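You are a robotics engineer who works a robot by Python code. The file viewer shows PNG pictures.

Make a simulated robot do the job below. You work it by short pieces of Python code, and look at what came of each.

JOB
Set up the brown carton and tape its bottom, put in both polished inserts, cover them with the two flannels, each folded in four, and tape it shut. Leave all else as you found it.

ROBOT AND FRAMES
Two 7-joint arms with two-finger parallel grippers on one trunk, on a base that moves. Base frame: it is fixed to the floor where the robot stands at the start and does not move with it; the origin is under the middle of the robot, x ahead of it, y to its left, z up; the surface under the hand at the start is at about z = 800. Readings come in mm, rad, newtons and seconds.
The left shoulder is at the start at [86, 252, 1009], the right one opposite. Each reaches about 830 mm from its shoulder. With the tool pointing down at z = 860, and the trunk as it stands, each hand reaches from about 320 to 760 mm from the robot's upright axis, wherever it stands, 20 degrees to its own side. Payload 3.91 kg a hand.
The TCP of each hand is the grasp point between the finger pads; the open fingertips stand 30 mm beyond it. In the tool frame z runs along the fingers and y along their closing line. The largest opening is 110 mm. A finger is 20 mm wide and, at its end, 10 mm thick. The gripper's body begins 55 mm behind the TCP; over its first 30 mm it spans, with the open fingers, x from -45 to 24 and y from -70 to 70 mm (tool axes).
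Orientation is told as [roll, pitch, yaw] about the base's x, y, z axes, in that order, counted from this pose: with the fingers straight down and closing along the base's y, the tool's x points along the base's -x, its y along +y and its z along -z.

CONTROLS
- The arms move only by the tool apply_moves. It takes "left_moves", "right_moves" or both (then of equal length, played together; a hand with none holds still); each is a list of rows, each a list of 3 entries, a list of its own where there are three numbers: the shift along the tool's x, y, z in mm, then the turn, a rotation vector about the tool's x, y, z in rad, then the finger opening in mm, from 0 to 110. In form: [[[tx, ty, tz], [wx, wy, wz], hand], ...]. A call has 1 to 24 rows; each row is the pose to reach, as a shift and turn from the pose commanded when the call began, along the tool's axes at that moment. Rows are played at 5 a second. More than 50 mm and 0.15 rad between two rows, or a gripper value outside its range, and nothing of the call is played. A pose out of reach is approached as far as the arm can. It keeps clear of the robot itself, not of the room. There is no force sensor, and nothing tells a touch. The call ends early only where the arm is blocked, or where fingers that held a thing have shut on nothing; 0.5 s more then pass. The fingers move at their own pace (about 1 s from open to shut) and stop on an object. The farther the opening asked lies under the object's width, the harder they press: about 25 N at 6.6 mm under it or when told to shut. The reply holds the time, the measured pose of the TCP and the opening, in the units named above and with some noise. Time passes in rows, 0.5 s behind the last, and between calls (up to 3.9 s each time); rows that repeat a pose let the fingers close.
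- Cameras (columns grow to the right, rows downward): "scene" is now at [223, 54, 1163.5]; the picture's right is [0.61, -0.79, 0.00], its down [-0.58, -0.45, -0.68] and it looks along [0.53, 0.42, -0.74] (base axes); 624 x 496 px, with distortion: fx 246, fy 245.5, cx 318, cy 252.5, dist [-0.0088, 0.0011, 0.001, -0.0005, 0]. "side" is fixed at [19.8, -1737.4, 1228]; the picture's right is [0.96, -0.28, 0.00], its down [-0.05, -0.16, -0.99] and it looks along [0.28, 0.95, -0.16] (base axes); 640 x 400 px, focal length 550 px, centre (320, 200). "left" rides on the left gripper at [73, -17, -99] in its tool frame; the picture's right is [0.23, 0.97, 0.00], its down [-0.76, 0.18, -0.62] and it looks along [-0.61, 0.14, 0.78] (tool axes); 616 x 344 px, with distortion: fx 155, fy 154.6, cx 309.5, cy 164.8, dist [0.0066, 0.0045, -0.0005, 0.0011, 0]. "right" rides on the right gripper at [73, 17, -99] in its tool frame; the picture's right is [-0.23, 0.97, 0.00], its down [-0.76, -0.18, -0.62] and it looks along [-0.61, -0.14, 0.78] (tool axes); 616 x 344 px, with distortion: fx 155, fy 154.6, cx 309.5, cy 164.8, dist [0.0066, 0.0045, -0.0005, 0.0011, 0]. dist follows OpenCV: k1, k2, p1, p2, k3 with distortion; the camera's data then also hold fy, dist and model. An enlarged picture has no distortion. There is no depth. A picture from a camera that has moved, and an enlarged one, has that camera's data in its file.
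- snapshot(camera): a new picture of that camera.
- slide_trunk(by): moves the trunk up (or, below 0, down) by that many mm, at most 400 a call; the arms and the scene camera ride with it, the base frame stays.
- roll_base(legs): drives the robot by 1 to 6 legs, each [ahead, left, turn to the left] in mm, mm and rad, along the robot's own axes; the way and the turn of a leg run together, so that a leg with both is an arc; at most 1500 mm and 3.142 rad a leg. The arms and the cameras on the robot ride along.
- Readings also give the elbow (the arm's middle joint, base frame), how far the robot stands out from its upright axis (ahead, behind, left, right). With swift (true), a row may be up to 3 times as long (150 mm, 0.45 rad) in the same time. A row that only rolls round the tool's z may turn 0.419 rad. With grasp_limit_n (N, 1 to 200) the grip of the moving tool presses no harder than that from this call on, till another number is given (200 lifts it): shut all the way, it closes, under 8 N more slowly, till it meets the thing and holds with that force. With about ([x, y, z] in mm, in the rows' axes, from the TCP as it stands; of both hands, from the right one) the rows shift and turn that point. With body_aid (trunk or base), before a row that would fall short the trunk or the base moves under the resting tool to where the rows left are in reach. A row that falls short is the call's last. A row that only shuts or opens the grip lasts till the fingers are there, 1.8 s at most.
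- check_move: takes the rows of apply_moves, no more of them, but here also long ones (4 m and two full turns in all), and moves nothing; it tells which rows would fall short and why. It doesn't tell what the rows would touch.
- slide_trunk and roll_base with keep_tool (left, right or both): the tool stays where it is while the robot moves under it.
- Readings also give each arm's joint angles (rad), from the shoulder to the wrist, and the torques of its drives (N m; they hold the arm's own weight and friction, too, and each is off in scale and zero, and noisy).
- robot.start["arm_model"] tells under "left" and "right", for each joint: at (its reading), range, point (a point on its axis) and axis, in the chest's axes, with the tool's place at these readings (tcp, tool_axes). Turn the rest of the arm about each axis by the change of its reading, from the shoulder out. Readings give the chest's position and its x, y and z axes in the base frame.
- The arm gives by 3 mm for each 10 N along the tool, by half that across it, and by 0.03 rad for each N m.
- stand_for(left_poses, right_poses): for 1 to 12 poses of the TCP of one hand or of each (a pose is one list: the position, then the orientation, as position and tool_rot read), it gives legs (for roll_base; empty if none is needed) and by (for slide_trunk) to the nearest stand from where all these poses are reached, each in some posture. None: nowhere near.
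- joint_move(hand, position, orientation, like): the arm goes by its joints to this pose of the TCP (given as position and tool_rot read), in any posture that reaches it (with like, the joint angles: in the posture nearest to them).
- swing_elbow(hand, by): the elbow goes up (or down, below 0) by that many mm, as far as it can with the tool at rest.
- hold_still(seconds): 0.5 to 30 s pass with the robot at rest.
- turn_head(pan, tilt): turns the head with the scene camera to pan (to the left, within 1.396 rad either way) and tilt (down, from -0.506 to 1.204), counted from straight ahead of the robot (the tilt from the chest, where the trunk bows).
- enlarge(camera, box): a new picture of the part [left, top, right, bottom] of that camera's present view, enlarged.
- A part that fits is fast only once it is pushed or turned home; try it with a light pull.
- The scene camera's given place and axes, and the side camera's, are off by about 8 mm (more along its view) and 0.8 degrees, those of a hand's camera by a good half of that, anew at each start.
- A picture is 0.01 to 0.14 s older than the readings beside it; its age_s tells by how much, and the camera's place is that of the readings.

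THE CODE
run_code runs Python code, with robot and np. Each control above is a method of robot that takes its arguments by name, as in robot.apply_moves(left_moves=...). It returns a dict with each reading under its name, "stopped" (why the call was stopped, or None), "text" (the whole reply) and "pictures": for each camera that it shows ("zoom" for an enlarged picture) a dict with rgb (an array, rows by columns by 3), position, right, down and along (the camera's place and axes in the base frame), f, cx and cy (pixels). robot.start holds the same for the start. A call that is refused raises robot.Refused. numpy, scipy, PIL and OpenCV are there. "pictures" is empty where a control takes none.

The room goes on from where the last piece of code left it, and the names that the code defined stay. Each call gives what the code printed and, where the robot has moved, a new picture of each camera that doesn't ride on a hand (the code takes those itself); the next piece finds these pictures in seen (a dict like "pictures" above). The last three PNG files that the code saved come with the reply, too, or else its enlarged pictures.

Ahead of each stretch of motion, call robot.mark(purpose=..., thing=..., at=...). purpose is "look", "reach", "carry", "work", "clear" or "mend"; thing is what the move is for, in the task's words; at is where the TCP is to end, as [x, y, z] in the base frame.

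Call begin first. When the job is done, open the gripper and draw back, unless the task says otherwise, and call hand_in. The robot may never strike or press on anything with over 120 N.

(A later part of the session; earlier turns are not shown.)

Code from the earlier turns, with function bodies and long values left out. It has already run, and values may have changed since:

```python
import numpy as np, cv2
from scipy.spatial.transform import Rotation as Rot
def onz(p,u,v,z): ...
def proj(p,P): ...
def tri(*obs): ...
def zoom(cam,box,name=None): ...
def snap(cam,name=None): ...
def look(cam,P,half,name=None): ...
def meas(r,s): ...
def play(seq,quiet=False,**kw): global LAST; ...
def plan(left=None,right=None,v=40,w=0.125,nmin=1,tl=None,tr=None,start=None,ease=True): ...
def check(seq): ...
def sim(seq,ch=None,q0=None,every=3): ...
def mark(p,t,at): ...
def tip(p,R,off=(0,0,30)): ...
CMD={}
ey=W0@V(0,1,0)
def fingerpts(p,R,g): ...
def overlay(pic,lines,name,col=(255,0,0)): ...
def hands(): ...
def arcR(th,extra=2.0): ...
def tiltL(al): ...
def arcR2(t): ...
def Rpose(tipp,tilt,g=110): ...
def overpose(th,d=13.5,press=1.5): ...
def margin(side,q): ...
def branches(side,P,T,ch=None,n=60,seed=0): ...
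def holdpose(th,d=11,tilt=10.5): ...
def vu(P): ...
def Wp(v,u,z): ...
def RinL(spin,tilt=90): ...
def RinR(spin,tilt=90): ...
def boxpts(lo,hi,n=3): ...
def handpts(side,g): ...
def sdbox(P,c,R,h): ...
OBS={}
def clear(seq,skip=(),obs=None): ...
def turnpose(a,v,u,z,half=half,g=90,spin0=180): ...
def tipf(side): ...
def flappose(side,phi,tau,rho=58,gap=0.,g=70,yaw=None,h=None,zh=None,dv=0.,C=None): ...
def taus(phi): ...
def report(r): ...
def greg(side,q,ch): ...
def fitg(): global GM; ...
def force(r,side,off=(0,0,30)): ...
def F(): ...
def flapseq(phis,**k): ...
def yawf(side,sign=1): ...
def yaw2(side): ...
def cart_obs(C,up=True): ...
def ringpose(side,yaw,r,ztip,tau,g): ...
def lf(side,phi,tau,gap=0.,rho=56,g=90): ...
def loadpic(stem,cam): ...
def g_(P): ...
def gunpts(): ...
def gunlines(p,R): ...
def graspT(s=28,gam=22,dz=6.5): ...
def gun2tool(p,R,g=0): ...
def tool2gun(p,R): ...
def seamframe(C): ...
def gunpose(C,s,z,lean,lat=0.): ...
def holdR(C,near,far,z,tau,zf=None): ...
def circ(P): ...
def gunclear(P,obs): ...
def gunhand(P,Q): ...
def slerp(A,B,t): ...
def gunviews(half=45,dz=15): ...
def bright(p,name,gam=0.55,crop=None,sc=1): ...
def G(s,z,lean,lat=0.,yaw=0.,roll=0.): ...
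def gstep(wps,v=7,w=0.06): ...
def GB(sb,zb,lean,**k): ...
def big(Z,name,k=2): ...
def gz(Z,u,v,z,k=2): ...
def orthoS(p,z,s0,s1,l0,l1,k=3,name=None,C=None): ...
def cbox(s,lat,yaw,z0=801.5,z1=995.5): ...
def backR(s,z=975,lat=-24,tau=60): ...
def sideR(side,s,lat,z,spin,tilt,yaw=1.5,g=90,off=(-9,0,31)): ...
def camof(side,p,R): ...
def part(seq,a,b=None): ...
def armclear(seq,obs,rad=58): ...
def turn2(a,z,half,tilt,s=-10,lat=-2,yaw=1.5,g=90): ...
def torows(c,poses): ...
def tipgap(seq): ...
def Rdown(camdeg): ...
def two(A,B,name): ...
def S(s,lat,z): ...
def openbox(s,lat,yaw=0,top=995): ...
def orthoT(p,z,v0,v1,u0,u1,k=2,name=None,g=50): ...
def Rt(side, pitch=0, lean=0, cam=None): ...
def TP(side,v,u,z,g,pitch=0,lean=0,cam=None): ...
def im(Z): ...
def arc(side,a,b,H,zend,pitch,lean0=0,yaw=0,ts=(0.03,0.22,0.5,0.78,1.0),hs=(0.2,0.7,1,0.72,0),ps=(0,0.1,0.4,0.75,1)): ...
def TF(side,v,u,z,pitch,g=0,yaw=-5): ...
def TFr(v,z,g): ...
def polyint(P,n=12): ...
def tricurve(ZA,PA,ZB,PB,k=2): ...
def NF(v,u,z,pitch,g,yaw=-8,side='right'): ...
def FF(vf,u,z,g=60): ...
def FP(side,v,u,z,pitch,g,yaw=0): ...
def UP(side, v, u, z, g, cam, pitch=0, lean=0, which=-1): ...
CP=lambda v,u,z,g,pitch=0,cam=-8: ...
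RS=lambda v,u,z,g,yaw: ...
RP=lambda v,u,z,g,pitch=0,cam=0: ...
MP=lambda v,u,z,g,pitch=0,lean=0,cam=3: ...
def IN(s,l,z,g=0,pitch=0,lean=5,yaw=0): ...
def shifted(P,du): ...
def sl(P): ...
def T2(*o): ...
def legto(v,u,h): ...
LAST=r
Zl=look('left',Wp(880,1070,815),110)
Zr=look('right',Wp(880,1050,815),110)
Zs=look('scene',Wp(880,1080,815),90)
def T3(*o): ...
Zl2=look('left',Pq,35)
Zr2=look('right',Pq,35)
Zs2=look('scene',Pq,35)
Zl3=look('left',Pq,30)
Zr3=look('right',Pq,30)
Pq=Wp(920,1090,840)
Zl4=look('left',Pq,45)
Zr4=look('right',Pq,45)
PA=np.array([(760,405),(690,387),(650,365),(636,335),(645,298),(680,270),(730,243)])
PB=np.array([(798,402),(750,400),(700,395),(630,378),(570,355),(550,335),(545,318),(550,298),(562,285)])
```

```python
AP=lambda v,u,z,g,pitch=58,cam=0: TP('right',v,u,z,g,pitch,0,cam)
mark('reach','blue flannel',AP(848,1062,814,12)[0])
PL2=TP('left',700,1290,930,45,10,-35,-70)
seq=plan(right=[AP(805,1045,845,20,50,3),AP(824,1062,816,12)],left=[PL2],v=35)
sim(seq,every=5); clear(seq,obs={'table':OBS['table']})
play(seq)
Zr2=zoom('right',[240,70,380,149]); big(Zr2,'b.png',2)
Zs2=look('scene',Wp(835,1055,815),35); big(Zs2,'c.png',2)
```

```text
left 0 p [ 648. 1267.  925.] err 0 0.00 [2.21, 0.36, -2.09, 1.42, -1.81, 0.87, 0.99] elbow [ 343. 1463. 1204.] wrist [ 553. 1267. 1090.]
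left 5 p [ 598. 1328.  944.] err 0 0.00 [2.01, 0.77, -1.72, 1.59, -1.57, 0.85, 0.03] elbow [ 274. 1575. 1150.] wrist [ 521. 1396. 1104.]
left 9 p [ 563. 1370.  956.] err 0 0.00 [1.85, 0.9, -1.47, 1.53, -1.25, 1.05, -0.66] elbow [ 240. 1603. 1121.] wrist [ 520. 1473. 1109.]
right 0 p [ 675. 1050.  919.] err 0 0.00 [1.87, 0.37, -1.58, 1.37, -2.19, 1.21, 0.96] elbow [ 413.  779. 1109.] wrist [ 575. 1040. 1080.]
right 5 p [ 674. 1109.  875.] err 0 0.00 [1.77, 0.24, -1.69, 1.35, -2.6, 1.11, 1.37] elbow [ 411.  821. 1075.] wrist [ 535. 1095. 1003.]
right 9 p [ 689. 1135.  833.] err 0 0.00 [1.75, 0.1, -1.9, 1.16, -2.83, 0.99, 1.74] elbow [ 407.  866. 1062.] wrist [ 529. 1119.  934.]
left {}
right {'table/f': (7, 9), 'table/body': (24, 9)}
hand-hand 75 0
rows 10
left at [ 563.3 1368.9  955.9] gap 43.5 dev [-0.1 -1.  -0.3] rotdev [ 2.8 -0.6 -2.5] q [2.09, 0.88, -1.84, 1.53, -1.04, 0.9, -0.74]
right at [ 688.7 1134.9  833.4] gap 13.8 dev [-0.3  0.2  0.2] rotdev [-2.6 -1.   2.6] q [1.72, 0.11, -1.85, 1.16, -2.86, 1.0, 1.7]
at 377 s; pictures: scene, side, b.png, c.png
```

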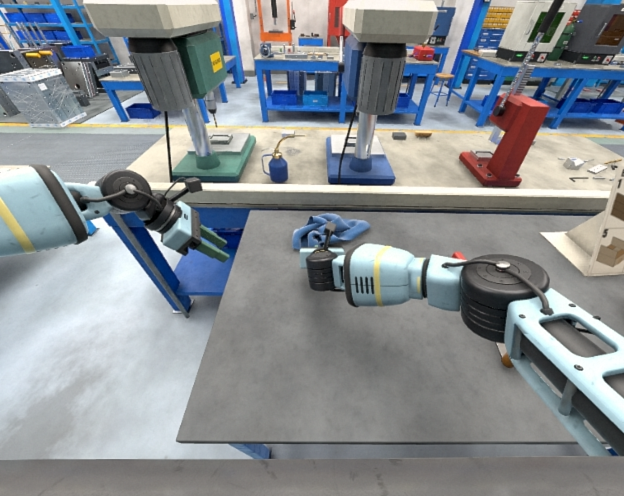

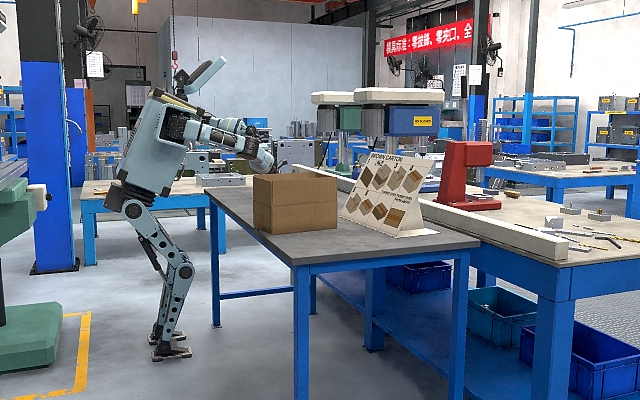

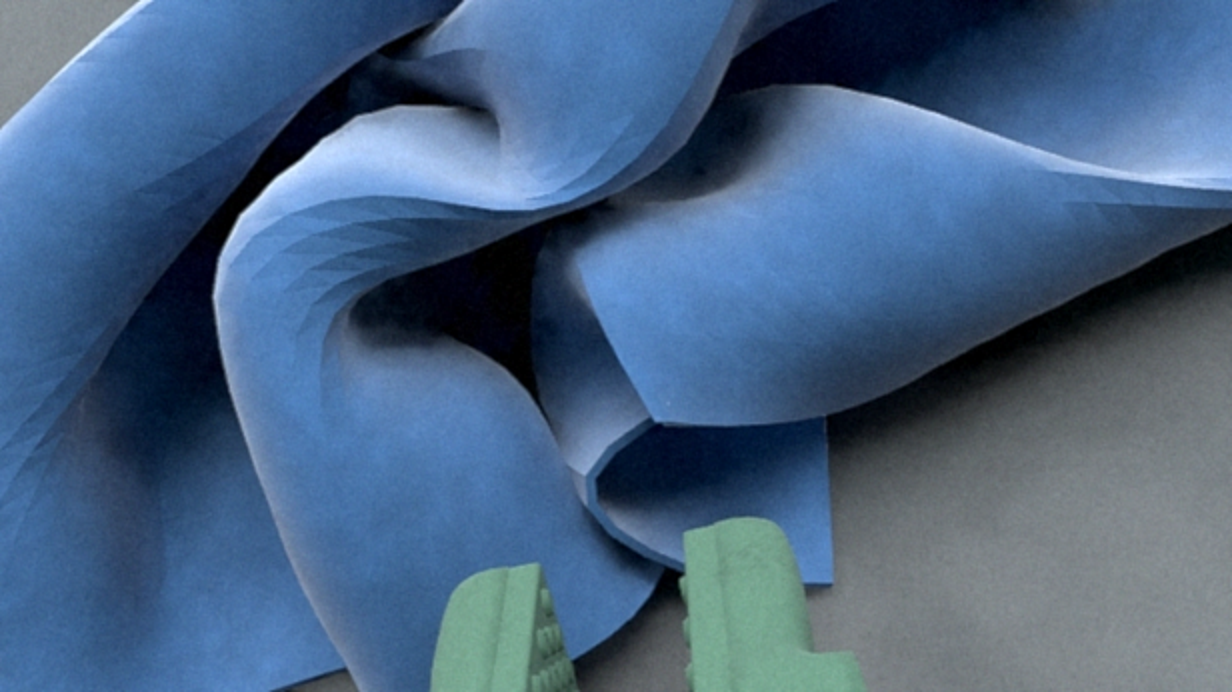

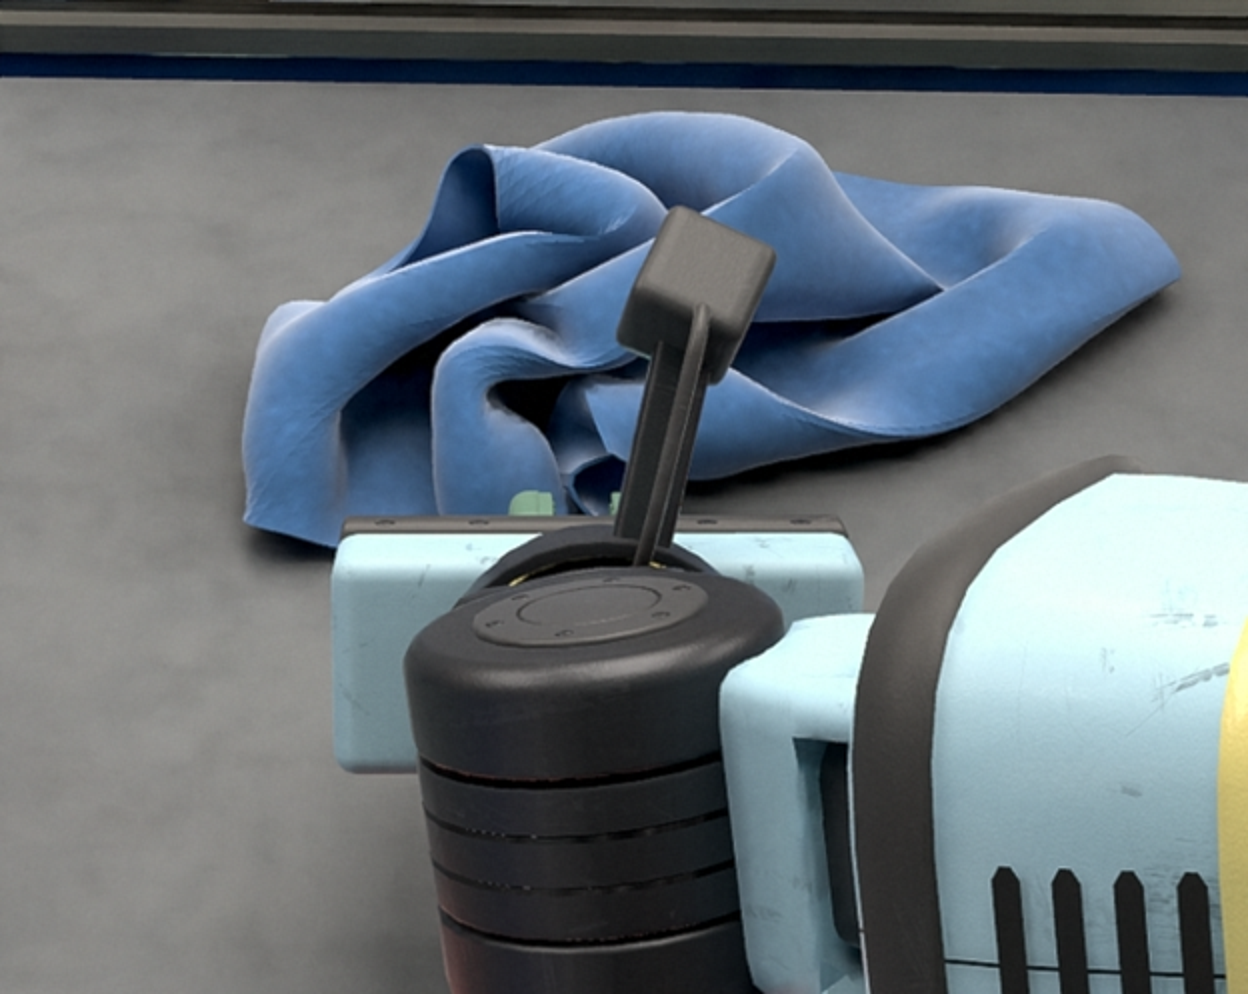

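```python
seq=plan(right=[AP(834,1061,815,9),AP(847,1061,814,9)],v=8); check(seq)
play(seq); F()
Zr2=zoom('right',[240,70,380,149]); big(Zr2,'b.png',2)
Zs2=look('scene',Wp(835,1055,815),35); big(Zs2,'c.png',2)
```

```text
right 4 every row is in reach
rows 4
left at [ 563.3 1369.9  956.4] gap 43.5 dev [-0.1  0.   0.2] rotdev [ 2.8 -0.6 -2.5] q [2.09, 0.88, -1.84, 1.53, -1.04, 0.9, -0.74]
right at [ 711.9 1135.7  831.8] gap 9.0 dev [-0.1 -0.2  0.6] rotdev [-1.5 -0.9  2.3] q [1.77, 0.04, -1.94, 1.02, -2.78, 0.89, 1.73]
F ('left', array([-0.1,  0.2, -0.8])) ('right', array([ 7. ,  0.3, -5.4]))
at 378 s; pictures: scene, side, b.png, c.png
```

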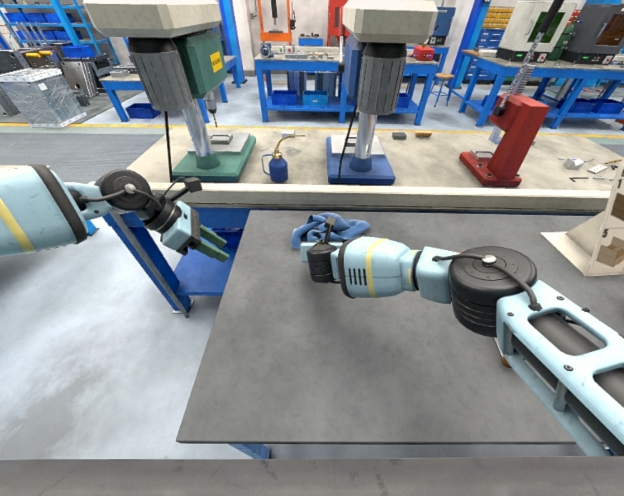

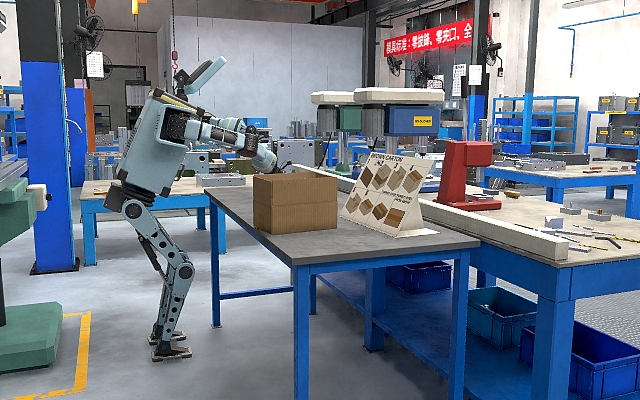

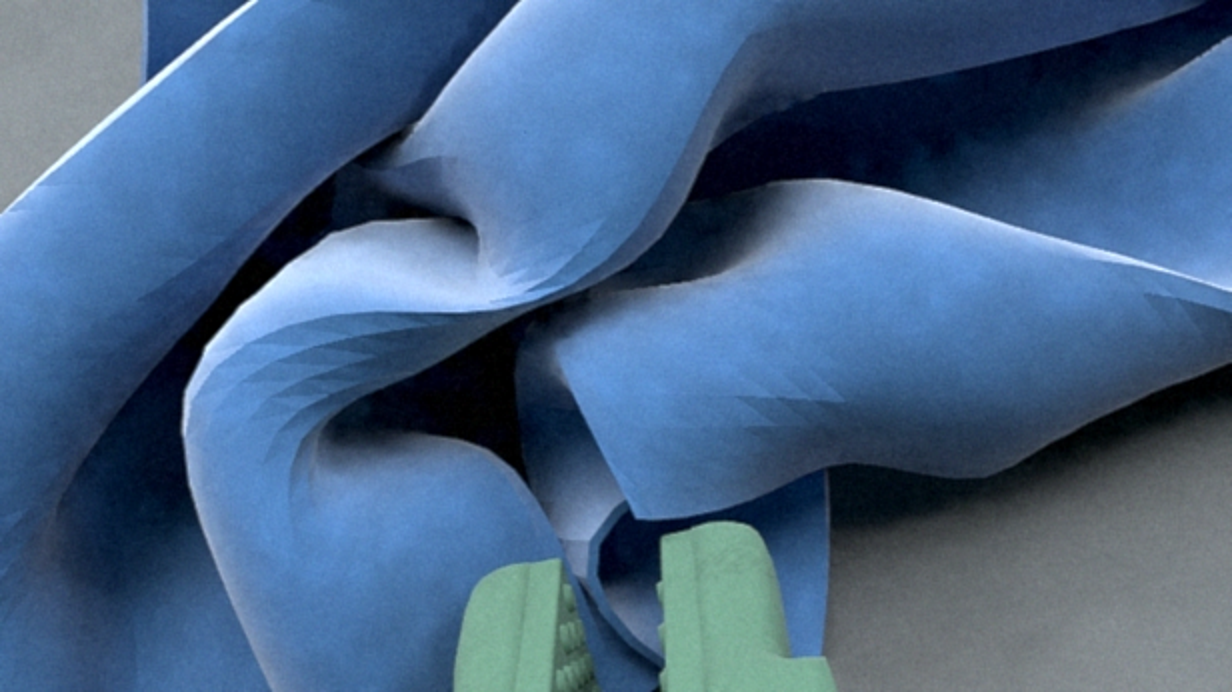

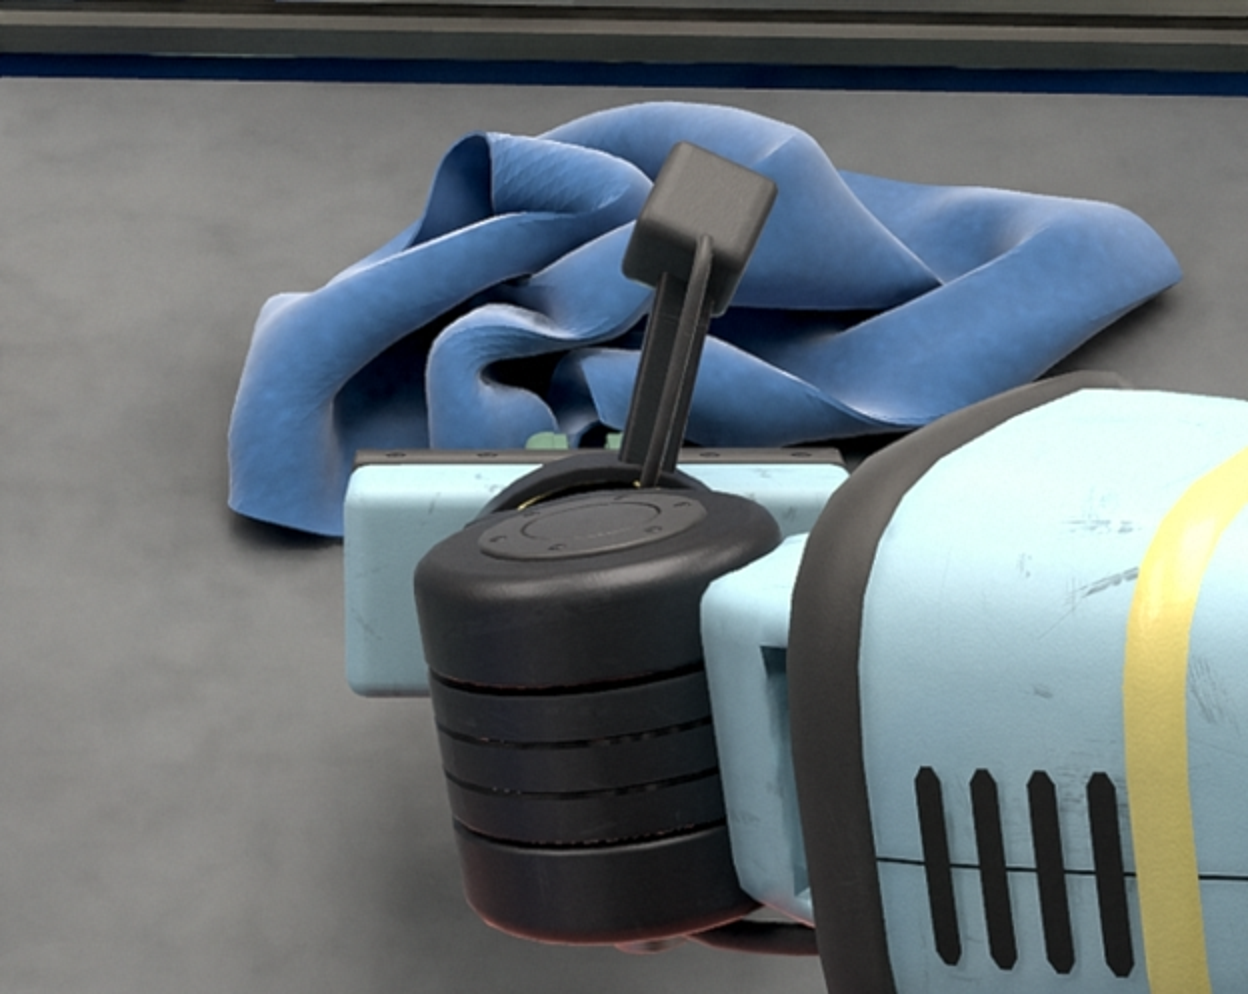

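```python
for nm,px,z in [('side',(827,480),803),('side2',(822,650),803),('front',(660,665),805),('wall',(592,575),816),('B',(637,518),828),('tube',(830,465),820)]:
    print(nm,np.round(vu(onz(Zr2,px[0]/2,px[1]/2,z)),1))
Z3=look('left',Wp(850,1055,815),50); big(Z3,'a.png',2)
```

```text
side [ 866.  1034.4  803. ]
side2 [ 844.  1038.6  803. ]
front [ 845. 1057.  805.]
wall [ 851.8 1062.   816. ]
B [ 850.  1055.1  828. ]
tube [ 856.7 1034.9  820. ]
at 378 s; pictures: a.png
```

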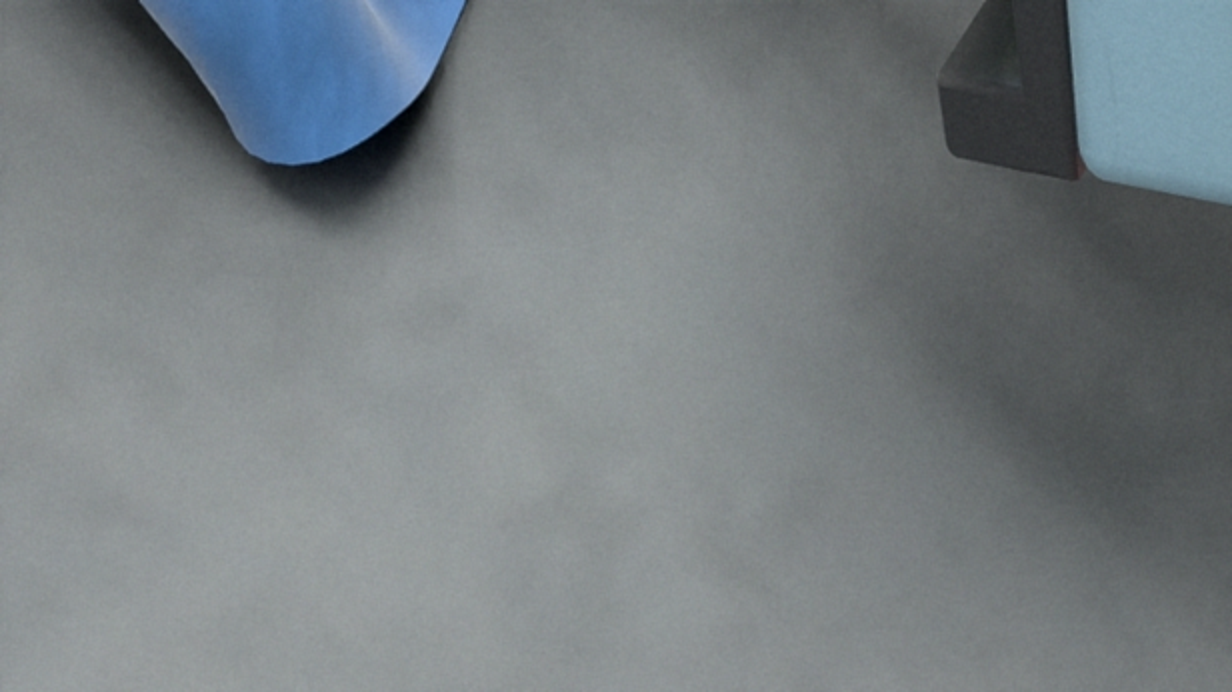

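```python
mark('work','blue flannel',AP(780,1022,808.6,0)[0])
seq=plan(right=[AP(843,1056,815,6),AP(848,1047,814,0),AP(855,1046,811,0),AP(855.5,1046,808.4,0)],v=8)
play(seq); F()
Zr2=zoom('right',[240,70,380,149]); big(Zr2,'b.png',2)
```

```text
rows 5
left at [ 563.2 1370.   956.5] gap 43.5 dev [-0.2  0.1  0.3] rotdev [ 2.8 -0.6 -2.5] q [2.09, 0.88, -1.84, 1.53, -1.04, 0.9, -0.74]
right at [ 721.9 1121.5  826.4] gap 0.0 dev [-0.  -0.3  0.8] rotdev [-0.9 -1.8  2.2] q [1.75, 0.06, -1.94, 1.0, -2.79, 0.85, 1.72]
F ('left', array([-0.1,  0.6, -0.4])) ('right', array([ 6.1, -0.2, -2.8]))
at 379 s; pictures: scene, side, b.png
```

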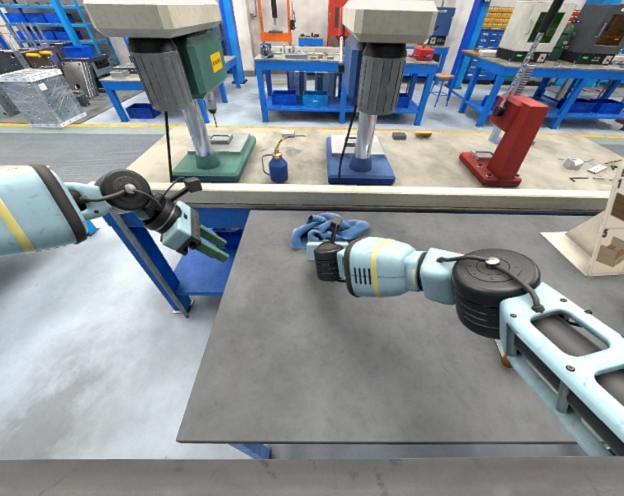

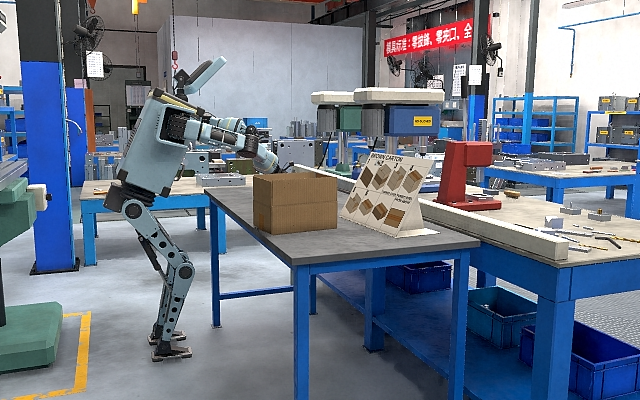

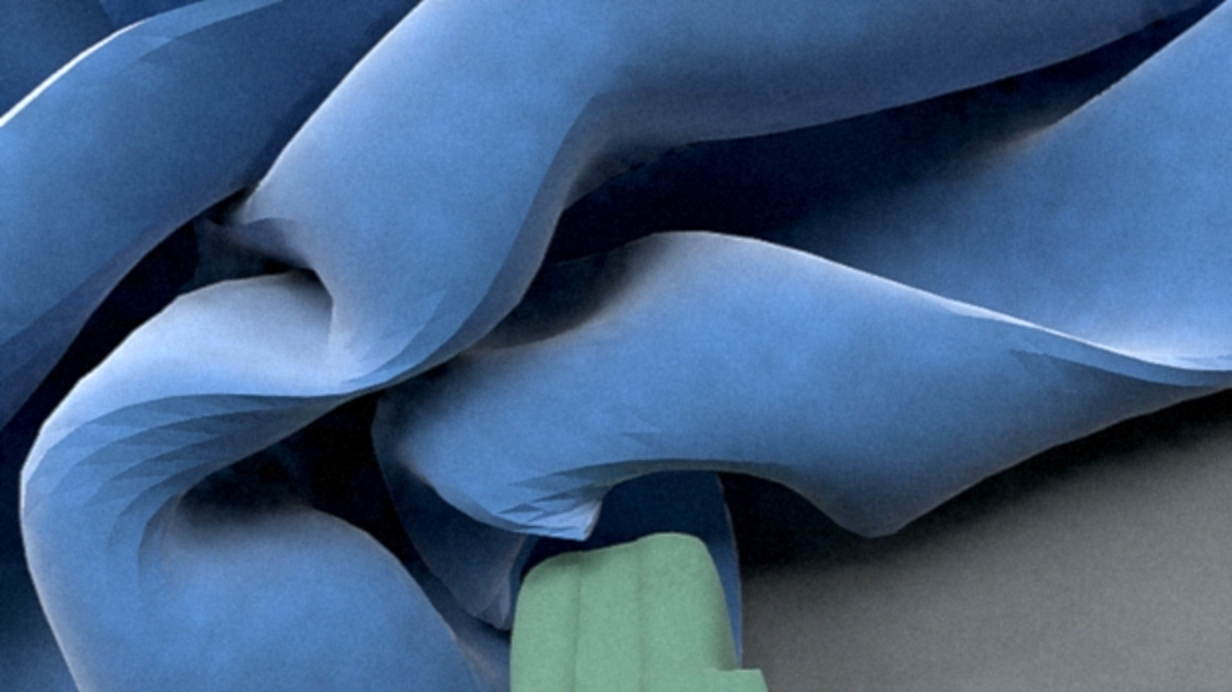

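```python
seq=plan(right=[AP(853,1045,807.7,0),AP(815,1032,807.7,0,58,-3),AP(778,1018,807.7,0,58,-6)],v=16); check(seq)
play(seq); F()
Zr2=zoom('right',[200,20,420,143]); big(Zr2,'b.png',2)
Z3=look('left',Wp(790,1040,815),70); big(Z3,'a.png',2)
```

```text
right 7 every row is in reach
rows 7
left at [ 563.2 1369.9  956.3] gap 43.5 dev [-0.2  0.   0.1] rotdev [ 2.8 -0.6 -2.5] q [2.09, 0.88, -1.84, 1.53, -1.04, 0.9, -0.74]
right at [ 648.  1086.   825.8] gap 0.0 dev [ 0.5 -0.4  0.9] rotdev [-0.9 -5.4  1.8] q [1.86, 0.23, -2.1, 1.46, -2.87, 1.08, 2.07]
F ('left', array([ 0.5, -0.2, -1.8])) ('right', array([ 7.8,  1.1, -1.5]))
at 381 s; pictures: scene, side, b.png, a.png
```

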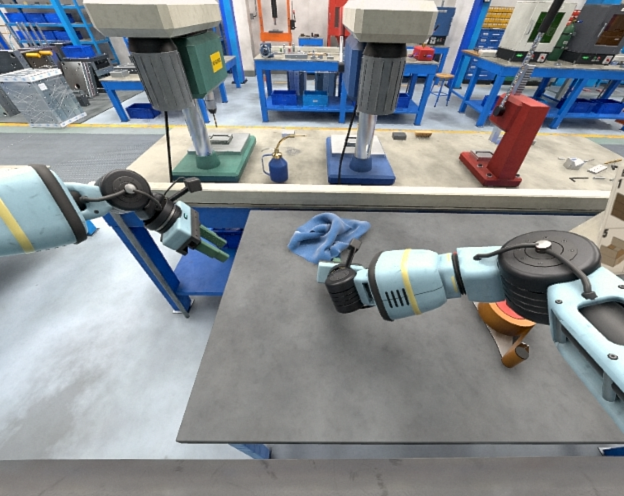

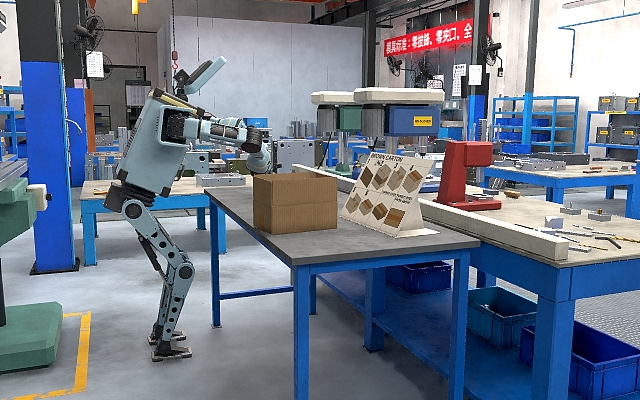

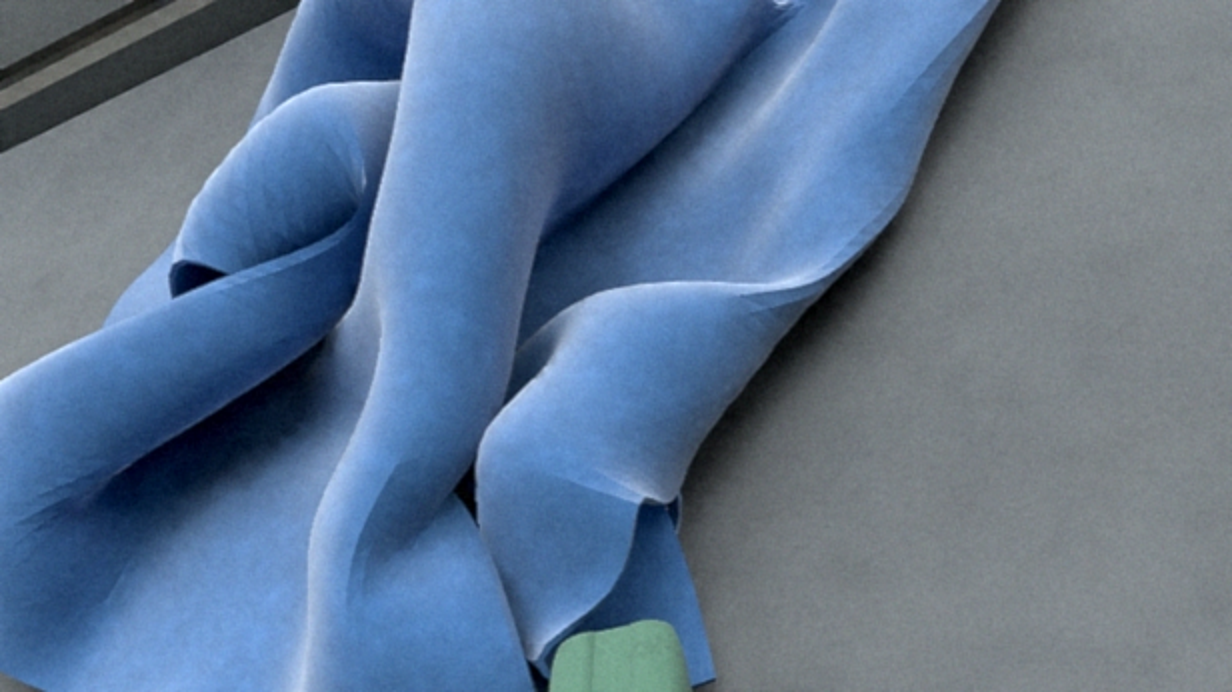

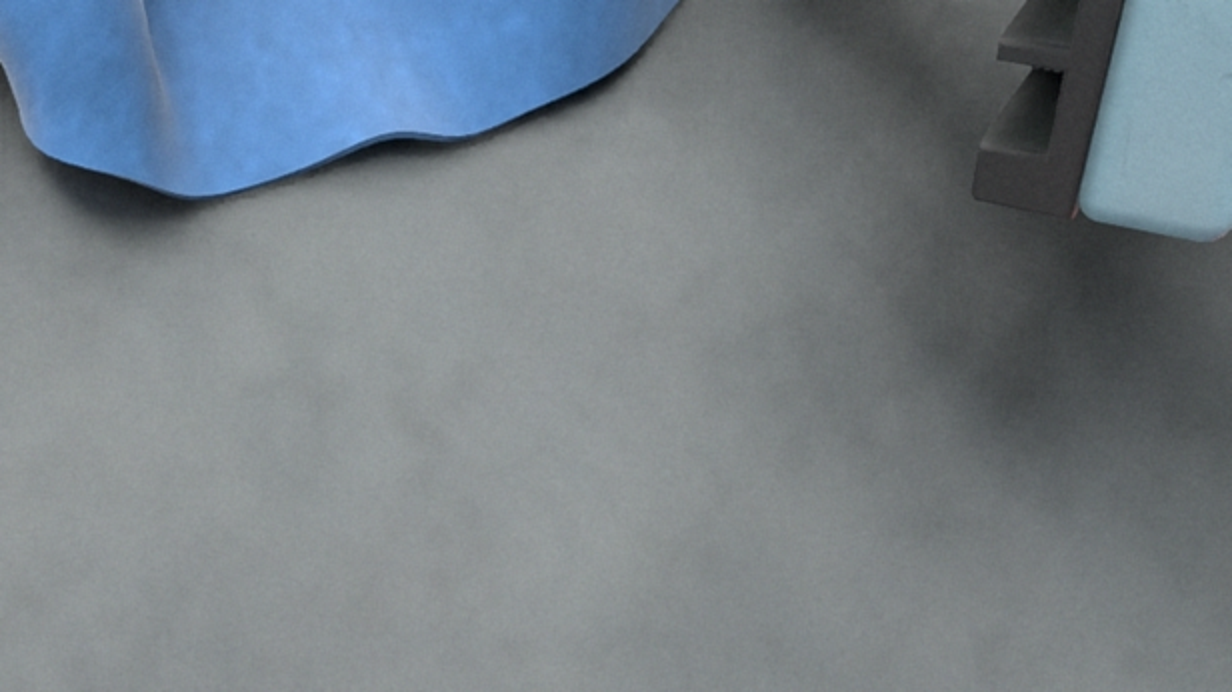

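```python
mark('reach','blue flannel',AP(778,1034,816,10,55,-6)[0])
seq=plan(right=[AP(776,1018,812,0,58,-6),AP(760,1020,816,6,57,-6),AP(754,1030,818,12,55,-6)],v=14); check(seq)
play(seq); F()
Zr2=zoom('right',[240,60,380,139]); big(Zr2,'b.png',2)
Zs2=look('scene',Wp(790,1040,815),35); big(Zs2,'c.png',2)
```

```text
right 4 every row is in reach
rows 4
left at [ 563.4 1370.1  956.4] gap 43.5 dev [0.  0.2 0.2] rotdev [ 2.8 -0.6 -2.5] q [2.09, 0.88, -1.84, 1.53, -1.04, 0.9, -0.74]
right at [ 623.6 1095.9  836.2] gap 12.0 dev [ 0.2 -0.2 -0.4] rotdev [-0.5 -4.8  1.7] q [1.88, 0.24, -2.07, 1.56, -2.79, 1.14, 2.03]
F ('left', array([-0.1,  0.5, -0.5])) ('right', array([ 7. ,  0.6, -5.3]))
at 382 s; pictures: scene, side, b.png, c.png
```

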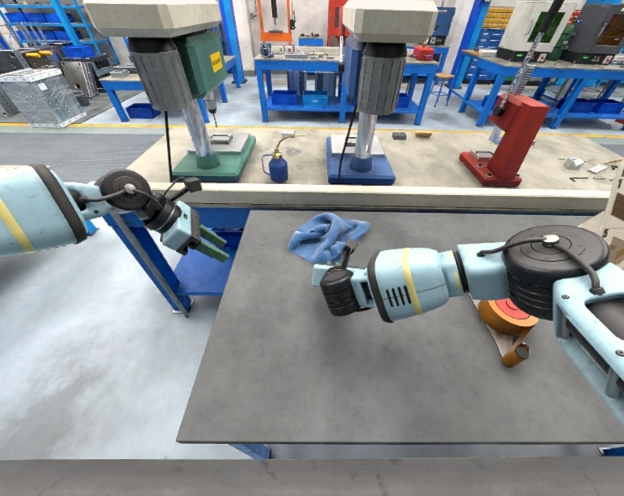

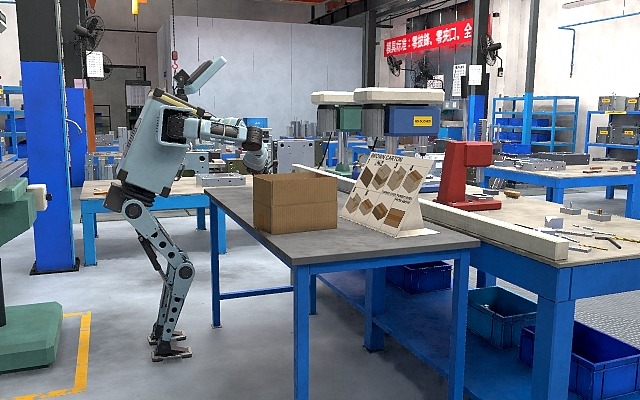

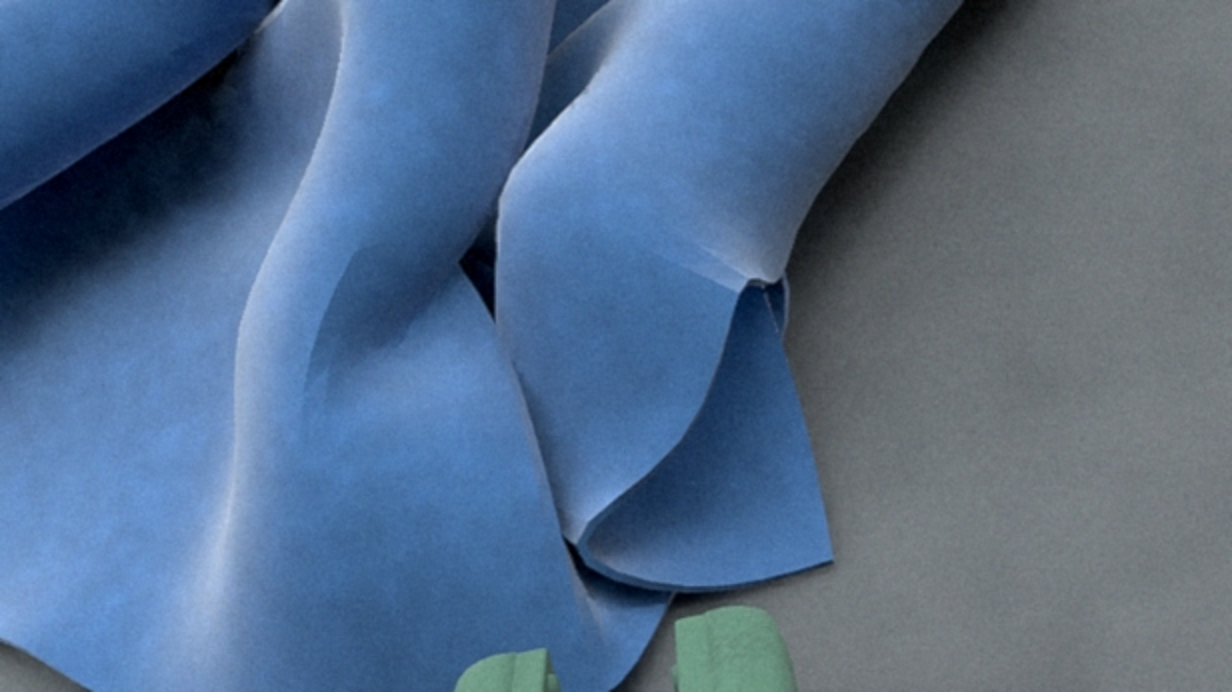

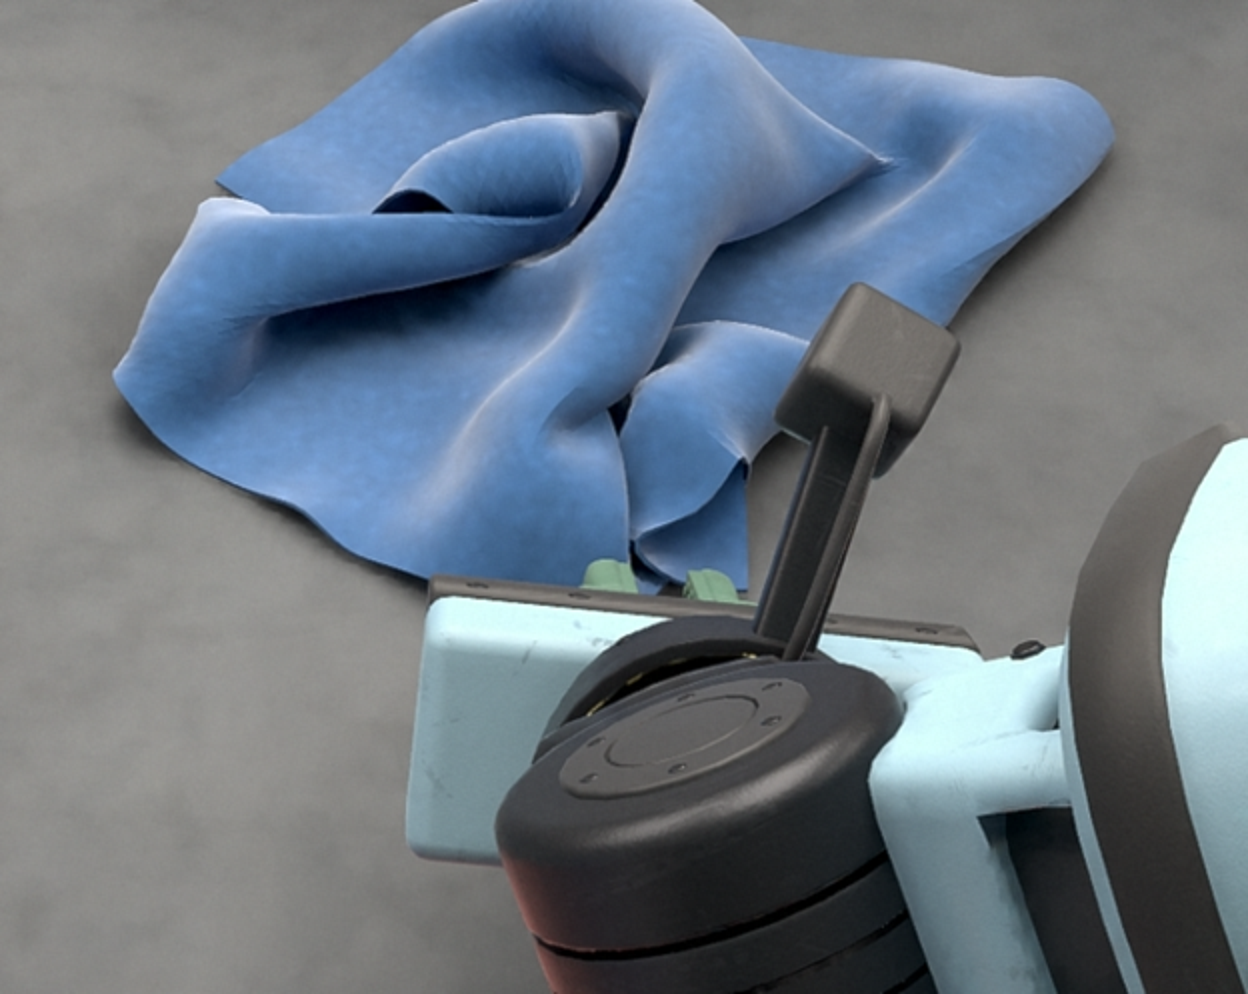

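```python
Ar=onz(Zr2,832/2,561/2,803); print('A',vu(Ar))
# scene offset from the flap's side edge (on the table)
e1=onz(Zr2,790/2,360/2,803); e2=onz(Zs2,747/2,500/2,803); print(vu(e1),vu(e2), vu(onz(Zs2,748/2,585/2,803)))
Zs3=dict(Zs2); Zs3['position']=np.array(Zs2['position'])+Wp(-1,-9,0)
print('B',T3((Zr2,752,283),(Zs3,742,459)),'wall',T3((Zr2,582,545),(Zs3,635,545)),'kink',T3((Zr2,683,440),(Zs3,703,510)))
for px in [(582,545),(625,492),(683,440),(752,283)]:
    print(px,[np.round(vu(onz(Zr2,px[0]/2,px[1]/2,z)))[:2].tolist() for z in (810,815,820,825,830)])
Z3=snap('left'); print(proj(Z3,Wp(775,1030,815)))
Zside=look('side',Wp(780,1040,815),40); big(Zside,'a.png',2)
```

```text
A [ 772.  1002.6  803. ]
[ 801.1 1001.3  803. ] [ 803.2 1008.9  803. ] [ 774.5 1010.6  803. ]
B (array([ 794. , 1003.5,  826.3]), [0.1, 0.1]) wall (array([ 777.6, 1029.8,  813.2]), [0.4, 0.4]) kink (array([ 777.1, 1014.3,  826.5]), [0.6, 0.6])
(582, 545) [[780.0, 1031.0], [777.0, 1030.0], [773.0, 1029.0], [770.0, 1028.0], [767.0, 1027.0]]
(625, 492) [[785.0, 1024.0], [782.0, 1023.0], [778.0, 1023.0], [775.0, 1022.0], [771.0, 1021.0]]
(683, 440) [[790.0, 1016.0], [786.0, 1016.0], [782.0, 1015.0], [779.0, 1015.0], [775.0, 1014.0]]
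(752, 283) [[808.0, 1003.0], [804.0, 1003.0], [799.0, 1003.0], [795.0, 1004.0], [791.0, 1004.0]]
[[343.5 -15. ]]
at 382 s; pictures: a.png
```

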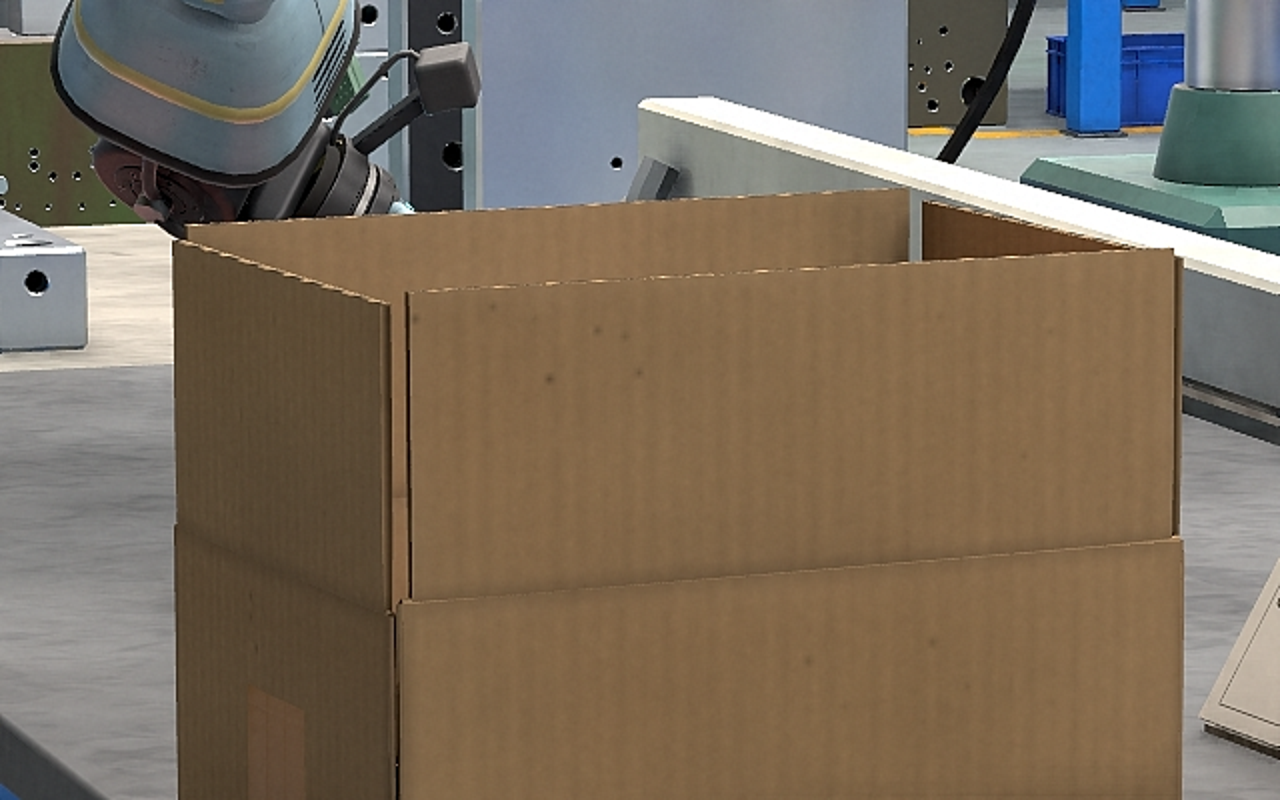

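```python
def AQ(v,u,z,g,roll,pitch=54,cam=0):
    R=Rt('right',pitch,0,cam); a=R[:,2]
    Rr=Rot.from_rotvec(a*np.radians(roll)).as_matrix()@R
    return [tip(Wp(v,u,z),Rr,(0,0,32.5)),Rr,g]
P=AQ(788,1022,818.5,11,44); y=P[1][:,1]; y=y if y@ey>0 else -y; print('left finger dir',vu(y))
print(vu(CMD['right'][0]), LAST['right_finger_gap'])
seq=plan(right=[AQ(762,1024,821,11,30,54,-3),AQ(770,1022,819,11,44),AQ(789,1022,818.5,11,44)],v=10,w=0.16)
sim(seq,every=3); clear(seq,obs={'table':OBS['table']}); check(seq)
```

```text
left finger dir [0.4 0.7 0.6]
[ 727.4 1030.   836.6] 12.0
right 0 p [ 624. 1095.  838.] err 0 0.00 [1.83, 0.26, -1.98, 1.56, -2.81, 1.16, 2.04] elbow [ 413.  810. 1087.] wrist [ 469. 1080.  948.]
right 3 p [ 633. 1091.  840.] err 0 0.00 [1.76, 0.3, -1.86, 1.53, -2.83, 1.16, 2.35] elbow [ 407.  799. 1068.] wrist [ 480. 1076.  952.]
right 6 p [ 656. 1091.  838.] err 0 0.00 [1.73, 0.28, -1.81, 1.44, -2.83, 1.1, 2.43] elbow [ 405.  805. 1059.] wrist [ 503. 1076.  949.]
right 7 p [ 659. 1092.  838.] err 0 0.00 [1.72, 0.28, -1.8, 1.42, -2.83, 1.09, 2.42] elbow [ 405.  806. 1057.] wrist [ 506. 1077.  949.]
right {'table/f': (4, 7), 'table/body': (15, 7)}
right 8 every row is in reach
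at 382 s; pictures: scene, side
```

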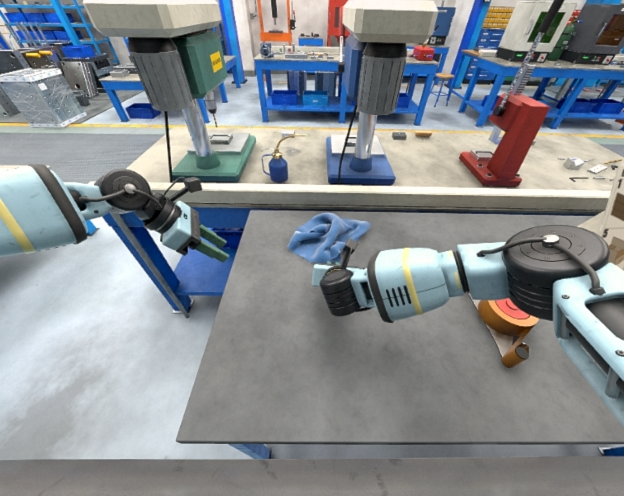

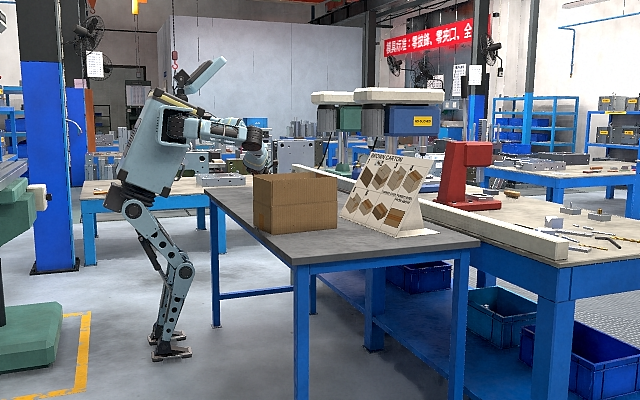

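```python
mark('reach','blue flannel',AQ(789,1022,818.5,11,44)[0])
play(seq); F()
Zr2=zoom('right',[240,70,380,149]); big(Zr2,'b.png',2)
Zs2=look('scene',Wp(790,1030,815),35); big(Zs2,'c.png',2)
```

```text
rows 8
left at [ 563.4 1369.9  956.4] gap 43.5 dev [0.  0.  0.2] rotdev [ 2.8 -0.6 -2.5] q [2.09, 0.88, -1.84, 1.53, -1.04, 0.9, -0.74]
right at [ 659.7 1091.2  837.6] gap 11.0 dev [ 0.4 -0.3 -0. ] rotdev [ 3.   1.2 -5.7] q [1.74, 0.28, -1.83, 1.42, -2.82, 1.08, 2.45]
F ('left', array([-0.1,  0.6, -0.3])) ('right', array([ 4.9,  0.4, -3. ]))
at 385 s; pictures: scene, side, b.png, c.png
```

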